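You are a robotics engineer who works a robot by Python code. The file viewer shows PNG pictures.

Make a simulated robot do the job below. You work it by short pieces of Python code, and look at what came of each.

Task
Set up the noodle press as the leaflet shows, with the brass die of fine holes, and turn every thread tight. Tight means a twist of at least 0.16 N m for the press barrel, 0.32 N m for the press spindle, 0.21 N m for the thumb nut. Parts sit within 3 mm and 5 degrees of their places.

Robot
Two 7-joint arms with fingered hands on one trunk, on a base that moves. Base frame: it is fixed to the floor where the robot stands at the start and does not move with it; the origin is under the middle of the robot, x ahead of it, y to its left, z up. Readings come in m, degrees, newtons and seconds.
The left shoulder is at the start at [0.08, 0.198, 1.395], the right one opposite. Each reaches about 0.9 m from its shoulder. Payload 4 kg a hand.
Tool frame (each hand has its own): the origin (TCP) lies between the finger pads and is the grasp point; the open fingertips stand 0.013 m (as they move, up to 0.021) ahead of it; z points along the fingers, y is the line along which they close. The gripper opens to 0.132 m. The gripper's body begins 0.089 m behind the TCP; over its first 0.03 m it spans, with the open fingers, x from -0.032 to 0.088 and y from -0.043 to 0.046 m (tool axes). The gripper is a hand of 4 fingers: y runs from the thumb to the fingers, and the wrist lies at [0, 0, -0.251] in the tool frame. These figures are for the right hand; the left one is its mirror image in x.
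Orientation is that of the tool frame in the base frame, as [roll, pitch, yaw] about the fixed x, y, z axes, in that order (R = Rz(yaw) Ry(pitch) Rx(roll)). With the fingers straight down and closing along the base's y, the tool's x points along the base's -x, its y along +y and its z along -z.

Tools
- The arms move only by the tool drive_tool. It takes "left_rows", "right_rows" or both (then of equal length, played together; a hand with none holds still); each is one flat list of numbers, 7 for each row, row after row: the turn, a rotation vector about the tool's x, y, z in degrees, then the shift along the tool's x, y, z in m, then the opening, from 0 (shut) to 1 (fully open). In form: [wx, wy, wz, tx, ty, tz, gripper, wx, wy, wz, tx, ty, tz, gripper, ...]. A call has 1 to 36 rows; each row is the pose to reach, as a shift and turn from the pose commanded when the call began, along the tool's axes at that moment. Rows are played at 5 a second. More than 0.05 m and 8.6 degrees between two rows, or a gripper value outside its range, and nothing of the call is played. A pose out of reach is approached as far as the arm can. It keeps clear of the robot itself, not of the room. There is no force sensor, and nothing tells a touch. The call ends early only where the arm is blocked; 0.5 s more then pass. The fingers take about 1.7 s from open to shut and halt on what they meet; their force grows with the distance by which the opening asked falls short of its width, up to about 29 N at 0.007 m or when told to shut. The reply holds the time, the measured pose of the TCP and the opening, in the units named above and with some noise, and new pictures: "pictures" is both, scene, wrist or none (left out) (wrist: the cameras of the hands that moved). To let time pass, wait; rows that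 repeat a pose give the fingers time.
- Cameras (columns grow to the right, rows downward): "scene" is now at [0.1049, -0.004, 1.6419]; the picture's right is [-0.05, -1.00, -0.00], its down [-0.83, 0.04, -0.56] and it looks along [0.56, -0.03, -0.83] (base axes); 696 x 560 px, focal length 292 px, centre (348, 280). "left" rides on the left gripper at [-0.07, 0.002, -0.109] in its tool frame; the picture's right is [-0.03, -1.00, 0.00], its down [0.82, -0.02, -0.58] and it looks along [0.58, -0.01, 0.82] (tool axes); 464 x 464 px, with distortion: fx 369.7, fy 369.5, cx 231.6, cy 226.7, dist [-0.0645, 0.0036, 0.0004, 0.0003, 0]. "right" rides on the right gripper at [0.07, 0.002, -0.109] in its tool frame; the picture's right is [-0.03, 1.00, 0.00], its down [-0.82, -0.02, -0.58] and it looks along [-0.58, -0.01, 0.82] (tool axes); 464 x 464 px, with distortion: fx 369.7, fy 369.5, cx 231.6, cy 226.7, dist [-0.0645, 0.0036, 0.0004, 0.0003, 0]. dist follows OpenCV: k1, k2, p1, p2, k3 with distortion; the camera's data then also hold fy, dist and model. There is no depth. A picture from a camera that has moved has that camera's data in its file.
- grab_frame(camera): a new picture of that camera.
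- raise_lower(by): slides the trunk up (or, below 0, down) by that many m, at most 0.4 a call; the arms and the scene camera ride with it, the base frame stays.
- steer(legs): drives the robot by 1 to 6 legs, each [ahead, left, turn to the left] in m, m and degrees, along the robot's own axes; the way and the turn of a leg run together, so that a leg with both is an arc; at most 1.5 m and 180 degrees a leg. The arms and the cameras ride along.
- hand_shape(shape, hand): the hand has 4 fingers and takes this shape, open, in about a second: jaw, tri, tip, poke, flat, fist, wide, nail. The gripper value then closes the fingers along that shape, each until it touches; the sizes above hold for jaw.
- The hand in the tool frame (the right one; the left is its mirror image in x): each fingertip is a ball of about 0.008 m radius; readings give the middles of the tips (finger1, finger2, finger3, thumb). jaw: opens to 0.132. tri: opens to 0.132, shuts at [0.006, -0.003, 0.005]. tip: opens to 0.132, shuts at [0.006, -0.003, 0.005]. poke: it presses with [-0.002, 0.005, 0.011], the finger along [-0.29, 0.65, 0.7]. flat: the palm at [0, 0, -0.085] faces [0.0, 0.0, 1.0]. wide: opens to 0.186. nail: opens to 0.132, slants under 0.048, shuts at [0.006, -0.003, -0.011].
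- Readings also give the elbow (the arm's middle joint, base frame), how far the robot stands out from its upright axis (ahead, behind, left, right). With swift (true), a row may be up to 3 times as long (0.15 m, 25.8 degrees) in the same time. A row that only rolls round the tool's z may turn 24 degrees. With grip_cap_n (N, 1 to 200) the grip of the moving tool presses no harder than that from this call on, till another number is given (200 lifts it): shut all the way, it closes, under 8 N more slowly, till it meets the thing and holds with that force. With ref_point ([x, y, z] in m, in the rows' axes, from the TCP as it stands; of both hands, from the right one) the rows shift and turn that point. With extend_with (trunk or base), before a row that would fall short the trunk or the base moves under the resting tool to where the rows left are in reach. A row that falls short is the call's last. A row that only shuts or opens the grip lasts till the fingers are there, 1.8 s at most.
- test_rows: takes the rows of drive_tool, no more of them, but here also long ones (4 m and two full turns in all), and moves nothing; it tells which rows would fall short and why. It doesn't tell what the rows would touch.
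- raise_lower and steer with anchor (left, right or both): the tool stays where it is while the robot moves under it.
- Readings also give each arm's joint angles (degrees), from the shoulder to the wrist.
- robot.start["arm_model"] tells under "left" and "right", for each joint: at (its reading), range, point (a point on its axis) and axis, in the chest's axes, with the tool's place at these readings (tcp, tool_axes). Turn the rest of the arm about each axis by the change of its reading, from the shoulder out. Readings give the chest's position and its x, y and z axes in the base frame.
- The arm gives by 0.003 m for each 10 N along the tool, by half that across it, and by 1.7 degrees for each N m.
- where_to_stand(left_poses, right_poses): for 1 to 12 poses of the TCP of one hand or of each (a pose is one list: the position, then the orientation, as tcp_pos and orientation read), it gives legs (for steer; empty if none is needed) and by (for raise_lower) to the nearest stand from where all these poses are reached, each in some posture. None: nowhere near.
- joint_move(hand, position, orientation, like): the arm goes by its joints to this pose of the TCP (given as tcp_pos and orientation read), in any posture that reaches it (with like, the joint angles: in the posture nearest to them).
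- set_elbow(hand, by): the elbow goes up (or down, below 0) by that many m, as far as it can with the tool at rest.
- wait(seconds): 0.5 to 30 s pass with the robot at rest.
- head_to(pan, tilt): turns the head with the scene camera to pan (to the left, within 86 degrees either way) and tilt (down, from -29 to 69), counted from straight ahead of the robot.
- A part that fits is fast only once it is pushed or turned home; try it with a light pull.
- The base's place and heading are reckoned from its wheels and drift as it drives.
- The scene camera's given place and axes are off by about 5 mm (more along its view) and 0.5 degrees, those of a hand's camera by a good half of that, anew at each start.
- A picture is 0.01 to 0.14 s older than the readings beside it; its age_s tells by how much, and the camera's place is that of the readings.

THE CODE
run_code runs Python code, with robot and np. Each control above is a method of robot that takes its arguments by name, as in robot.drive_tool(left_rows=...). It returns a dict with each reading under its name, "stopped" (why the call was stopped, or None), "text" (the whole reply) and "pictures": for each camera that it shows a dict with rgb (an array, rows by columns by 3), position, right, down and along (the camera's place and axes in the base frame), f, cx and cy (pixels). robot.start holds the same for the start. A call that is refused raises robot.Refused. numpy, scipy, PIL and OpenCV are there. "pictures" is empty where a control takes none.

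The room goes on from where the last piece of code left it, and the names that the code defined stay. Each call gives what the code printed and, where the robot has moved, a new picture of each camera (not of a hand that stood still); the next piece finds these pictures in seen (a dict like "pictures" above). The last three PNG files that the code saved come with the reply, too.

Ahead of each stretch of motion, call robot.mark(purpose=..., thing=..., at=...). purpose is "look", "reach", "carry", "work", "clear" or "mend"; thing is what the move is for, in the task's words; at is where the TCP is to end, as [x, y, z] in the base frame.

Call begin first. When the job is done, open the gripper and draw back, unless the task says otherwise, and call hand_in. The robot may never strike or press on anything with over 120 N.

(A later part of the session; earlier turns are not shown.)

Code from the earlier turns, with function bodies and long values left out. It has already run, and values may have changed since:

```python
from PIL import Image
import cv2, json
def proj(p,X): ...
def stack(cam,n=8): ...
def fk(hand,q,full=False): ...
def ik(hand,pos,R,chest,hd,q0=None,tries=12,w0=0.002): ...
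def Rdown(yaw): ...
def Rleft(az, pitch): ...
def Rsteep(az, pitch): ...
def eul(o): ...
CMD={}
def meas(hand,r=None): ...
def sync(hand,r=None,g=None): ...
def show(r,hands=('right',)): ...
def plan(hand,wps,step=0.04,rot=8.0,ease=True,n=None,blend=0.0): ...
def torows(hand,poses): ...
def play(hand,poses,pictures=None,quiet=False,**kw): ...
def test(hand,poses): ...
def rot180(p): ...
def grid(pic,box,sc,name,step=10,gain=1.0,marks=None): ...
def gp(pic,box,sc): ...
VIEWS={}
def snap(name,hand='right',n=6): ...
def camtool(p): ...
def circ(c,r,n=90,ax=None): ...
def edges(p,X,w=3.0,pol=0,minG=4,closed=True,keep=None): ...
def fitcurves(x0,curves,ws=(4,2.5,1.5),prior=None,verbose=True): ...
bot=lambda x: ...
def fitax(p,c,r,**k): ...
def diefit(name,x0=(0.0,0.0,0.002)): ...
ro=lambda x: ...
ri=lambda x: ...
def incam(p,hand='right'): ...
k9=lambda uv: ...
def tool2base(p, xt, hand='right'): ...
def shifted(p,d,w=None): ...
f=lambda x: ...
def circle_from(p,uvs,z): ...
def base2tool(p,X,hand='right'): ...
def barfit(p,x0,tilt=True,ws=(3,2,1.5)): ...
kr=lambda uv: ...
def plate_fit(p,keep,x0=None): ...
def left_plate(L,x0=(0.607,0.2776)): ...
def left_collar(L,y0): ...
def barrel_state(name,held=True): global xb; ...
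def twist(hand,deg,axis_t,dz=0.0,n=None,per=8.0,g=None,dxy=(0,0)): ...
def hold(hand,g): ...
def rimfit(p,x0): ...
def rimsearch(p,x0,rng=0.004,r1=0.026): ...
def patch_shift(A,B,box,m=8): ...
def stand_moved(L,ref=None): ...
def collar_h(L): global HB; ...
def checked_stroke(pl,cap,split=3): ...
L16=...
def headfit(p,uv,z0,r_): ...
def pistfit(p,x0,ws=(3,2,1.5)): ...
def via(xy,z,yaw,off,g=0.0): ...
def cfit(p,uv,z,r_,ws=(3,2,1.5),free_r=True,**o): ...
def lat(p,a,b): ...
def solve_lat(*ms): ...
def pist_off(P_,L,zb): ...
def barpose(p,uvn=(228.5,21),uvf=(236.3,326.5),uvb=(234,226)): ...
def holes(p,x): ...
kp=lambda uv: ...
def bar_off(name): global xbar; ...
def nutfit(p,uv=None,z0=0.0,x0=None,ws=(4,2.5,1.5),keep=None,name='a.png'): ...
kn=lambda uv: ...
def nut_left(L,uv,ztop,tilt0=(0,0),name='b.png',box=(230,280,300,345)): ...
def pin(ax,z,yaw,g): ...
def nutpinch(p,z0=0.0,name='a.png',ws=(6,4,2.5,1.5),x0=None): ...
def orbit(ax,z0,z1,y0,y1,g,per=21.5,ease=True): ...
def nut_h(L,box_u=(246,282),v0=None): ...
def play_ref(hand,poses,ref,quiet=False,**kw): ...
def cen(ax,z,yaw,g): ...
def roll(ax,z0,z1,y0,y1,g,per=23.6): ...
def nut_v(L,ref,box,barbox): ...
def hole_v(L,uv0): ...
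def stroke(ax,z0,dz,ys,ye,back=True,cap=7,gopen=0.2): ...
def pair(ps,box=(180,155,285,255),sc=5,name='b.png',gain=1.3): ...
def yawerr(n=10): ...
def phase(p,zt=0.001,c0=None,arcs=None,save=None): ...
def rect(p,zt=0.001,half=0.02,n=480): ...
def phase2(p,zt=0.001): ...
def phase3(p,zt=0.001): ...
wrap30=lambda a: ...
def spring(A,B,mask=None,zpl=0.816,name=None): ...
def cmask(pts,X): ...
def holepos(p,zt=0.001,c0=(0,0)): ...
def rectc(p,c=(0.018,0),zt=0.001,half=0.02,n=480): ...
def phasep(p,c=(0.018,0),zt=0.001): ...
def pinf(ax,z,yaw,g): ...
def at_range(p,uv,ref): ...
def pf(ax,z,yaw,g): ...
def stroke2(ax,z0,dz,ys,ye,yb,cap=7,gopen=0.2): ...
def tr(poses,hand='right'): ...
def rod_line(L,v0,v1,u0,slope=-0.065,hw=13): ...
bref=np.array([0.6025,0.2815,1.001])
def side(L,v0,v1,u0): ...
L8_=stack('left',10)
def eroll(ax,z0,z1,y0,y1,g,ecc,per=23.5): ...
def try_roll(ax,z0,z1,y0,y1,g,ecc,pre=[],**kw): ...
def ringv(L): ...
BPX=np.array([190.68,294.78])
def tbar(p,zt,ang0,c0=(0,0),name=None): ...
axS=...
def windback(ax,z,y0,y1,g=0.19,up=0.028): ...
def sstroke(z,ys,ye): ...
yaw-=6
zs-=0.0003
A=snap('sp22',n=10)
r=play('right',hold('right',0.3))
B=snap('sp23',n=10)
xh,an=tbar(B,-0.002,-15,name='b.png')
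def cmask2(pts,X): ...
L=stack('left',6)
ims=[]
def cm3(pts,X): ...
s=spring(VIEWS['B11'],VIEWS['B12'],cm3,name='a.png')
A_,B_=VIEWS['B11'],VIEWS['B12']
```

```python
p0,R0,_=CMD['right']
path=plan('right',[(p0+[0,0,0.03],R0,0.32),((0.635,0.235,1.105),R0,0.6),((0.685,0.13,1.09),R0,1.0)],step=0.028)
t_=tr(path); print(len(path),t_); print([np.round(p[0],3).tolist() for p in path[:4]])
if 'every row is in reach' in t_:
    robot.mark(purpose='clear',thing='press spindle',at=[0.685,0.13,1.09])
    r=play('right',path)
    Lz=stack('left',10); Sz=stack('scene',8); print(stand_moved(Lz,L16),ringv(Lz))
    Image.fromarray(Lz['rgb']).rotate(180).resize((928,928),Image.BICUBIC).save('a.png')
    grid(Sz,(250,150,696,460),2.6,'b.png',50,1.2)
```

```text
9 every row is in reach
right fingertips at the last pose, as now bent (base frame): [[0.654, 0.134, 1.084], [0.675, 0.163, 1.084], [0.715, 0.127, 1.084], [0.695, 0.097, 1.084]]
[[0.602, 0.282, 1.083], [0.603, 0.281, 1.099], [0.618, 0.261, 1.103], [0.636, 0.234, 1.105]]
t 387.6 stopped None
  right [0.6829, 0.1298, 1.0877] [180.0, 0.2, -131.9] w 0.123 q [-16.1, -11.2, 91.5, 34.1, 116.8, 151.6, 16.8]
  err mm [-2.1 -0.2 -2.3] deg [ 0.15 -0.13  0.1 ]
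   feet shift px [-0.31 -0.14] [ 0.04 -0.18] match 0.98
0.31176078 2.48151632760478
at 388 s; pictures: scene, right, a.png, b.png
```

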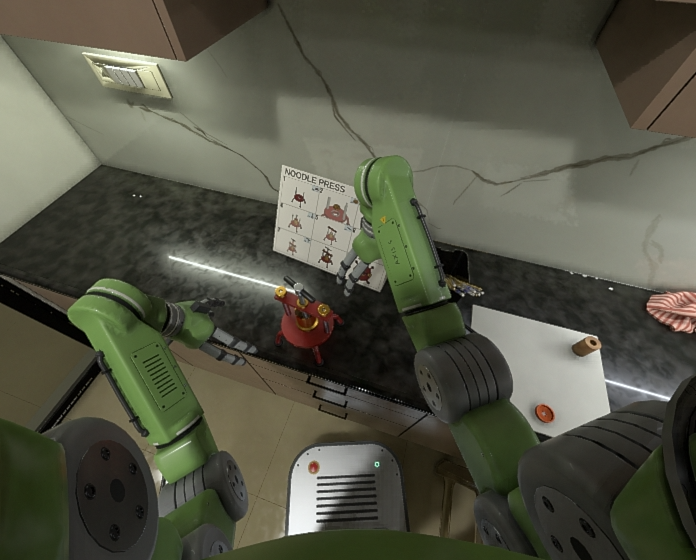

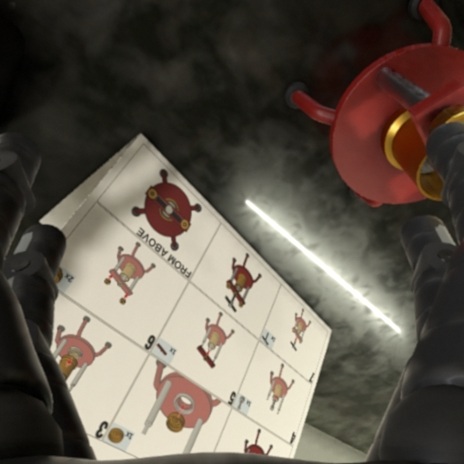

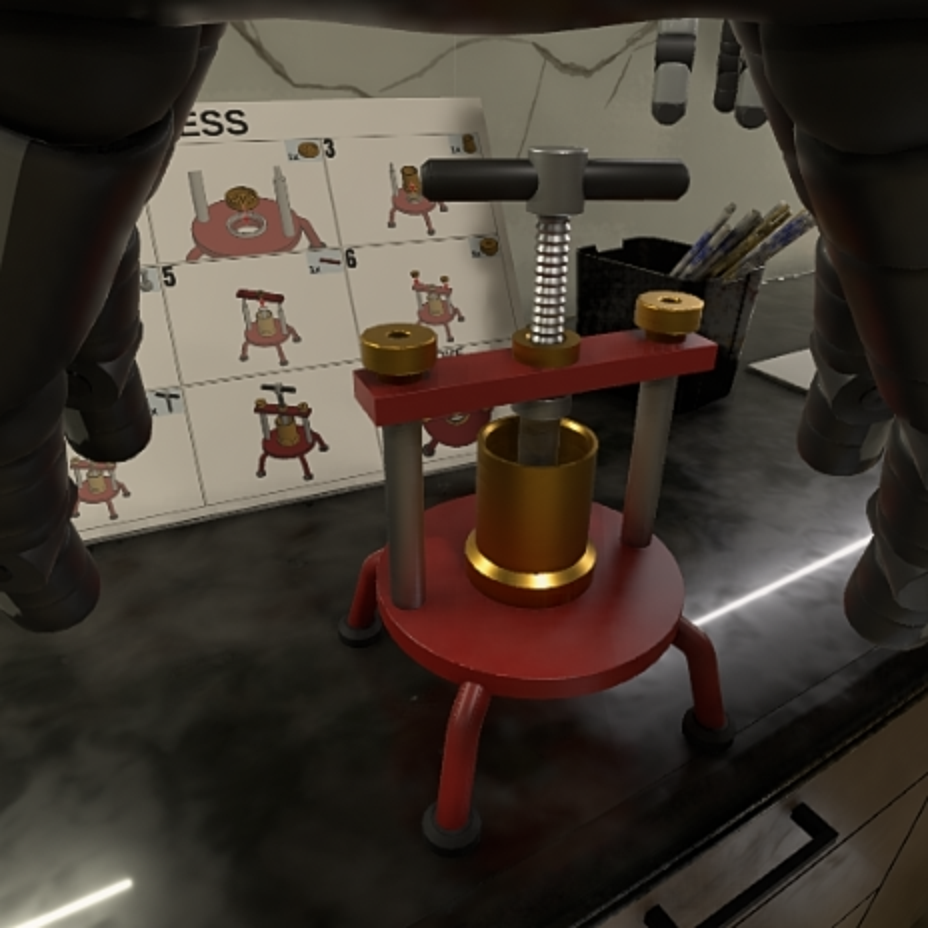

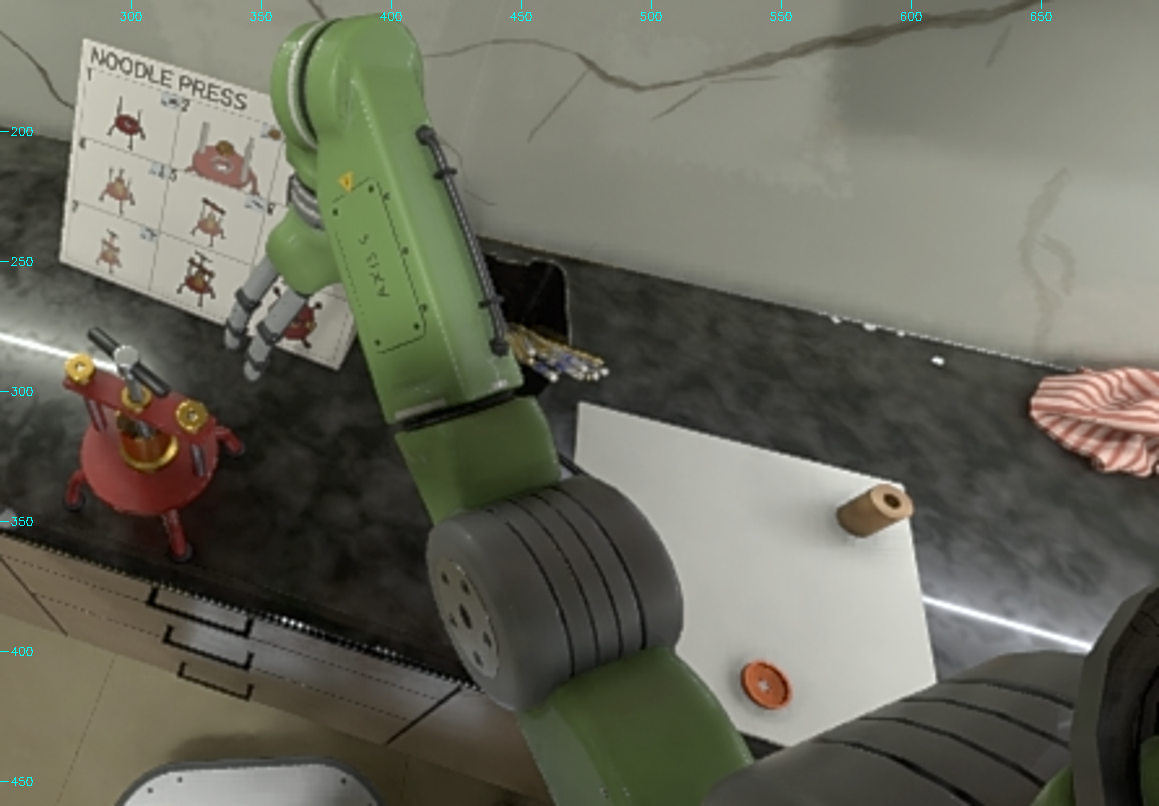

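```python
cb=at_range(Lz,tuple(BPX+patch_shift(L8_,Lz,(172,276,209,291),m=6)[0]),bref)
zb=at_range(Lz,(185.5,373.5),cb)[2]; print('handle axis above bush mm',(zb-cb[2])*1000)
mk=[]
for a in (68,):
    d=np.array([np.cos(np.radians(a)),np.sin(np.radians(a)),0]); mk+= [np.r_[cb[:2],zb]+s*d for s in np.linspace(-0.05,0.05,11)]
grid(Lz,(105,255,275,410),6,'a.png',10,1.5,proj(Lz,np.array(mk)))
print('handle shift since release',patch_shift(L,Lz,(225,360,258,388),m=6),patch_shift(L,Lz,(115,360,145,388),m=6),'bush',patch_shift(L,Lz,(172,276,209,291),m=6))
k,_=side(Lz,304,350,189.6)
```

```text
handle axis above bush mm 59.20289455377947
handle shift since release (array([ 0.1486, -0.0457], dtype=float32), 0.8707203269004822) (array([0.1499, 0.055 ], dtype=float32), 0.9932452440261841) bush (array([-0.025 , -0.0591], dtype=float32), 0.954646110534668)
bush px [190.29 294.9 ] rod at bush level 190.47 lat mm -0.41 lean -4.27
at 388 s; pictures: a.png
```

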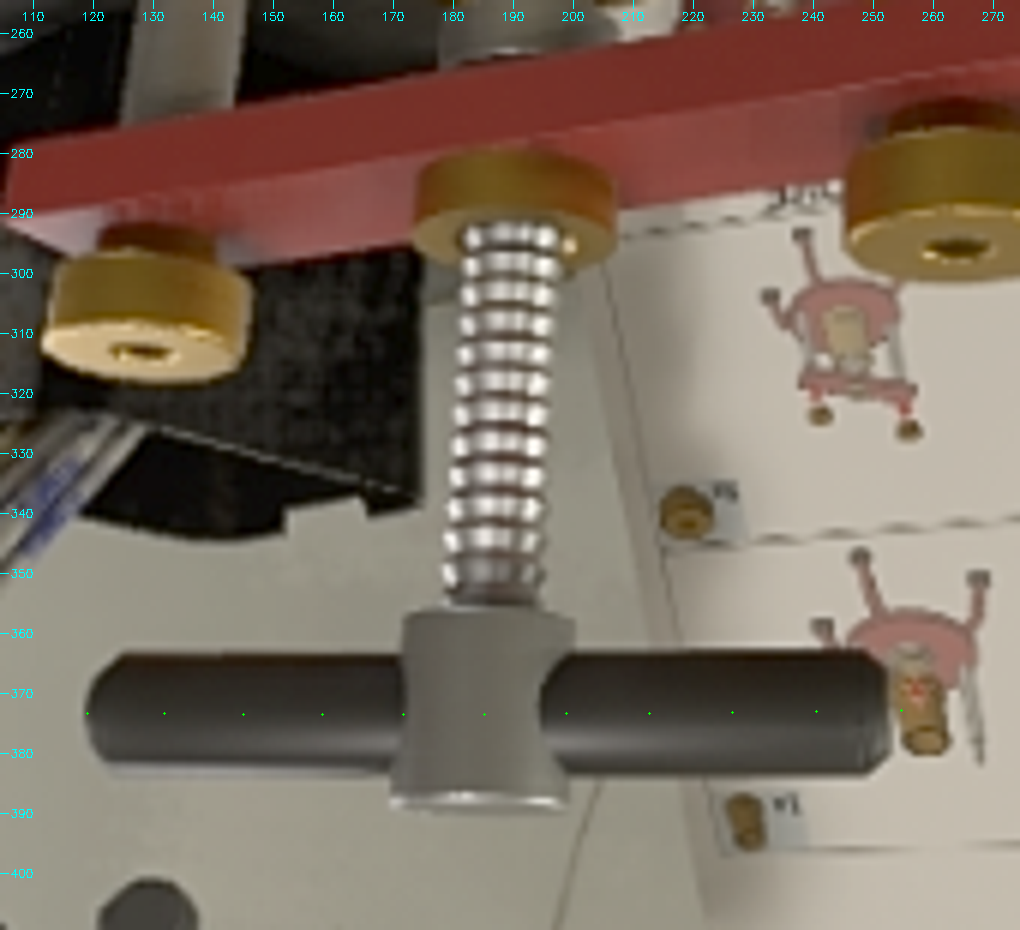

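Request:
hand_in()

```text
Handed in.
```

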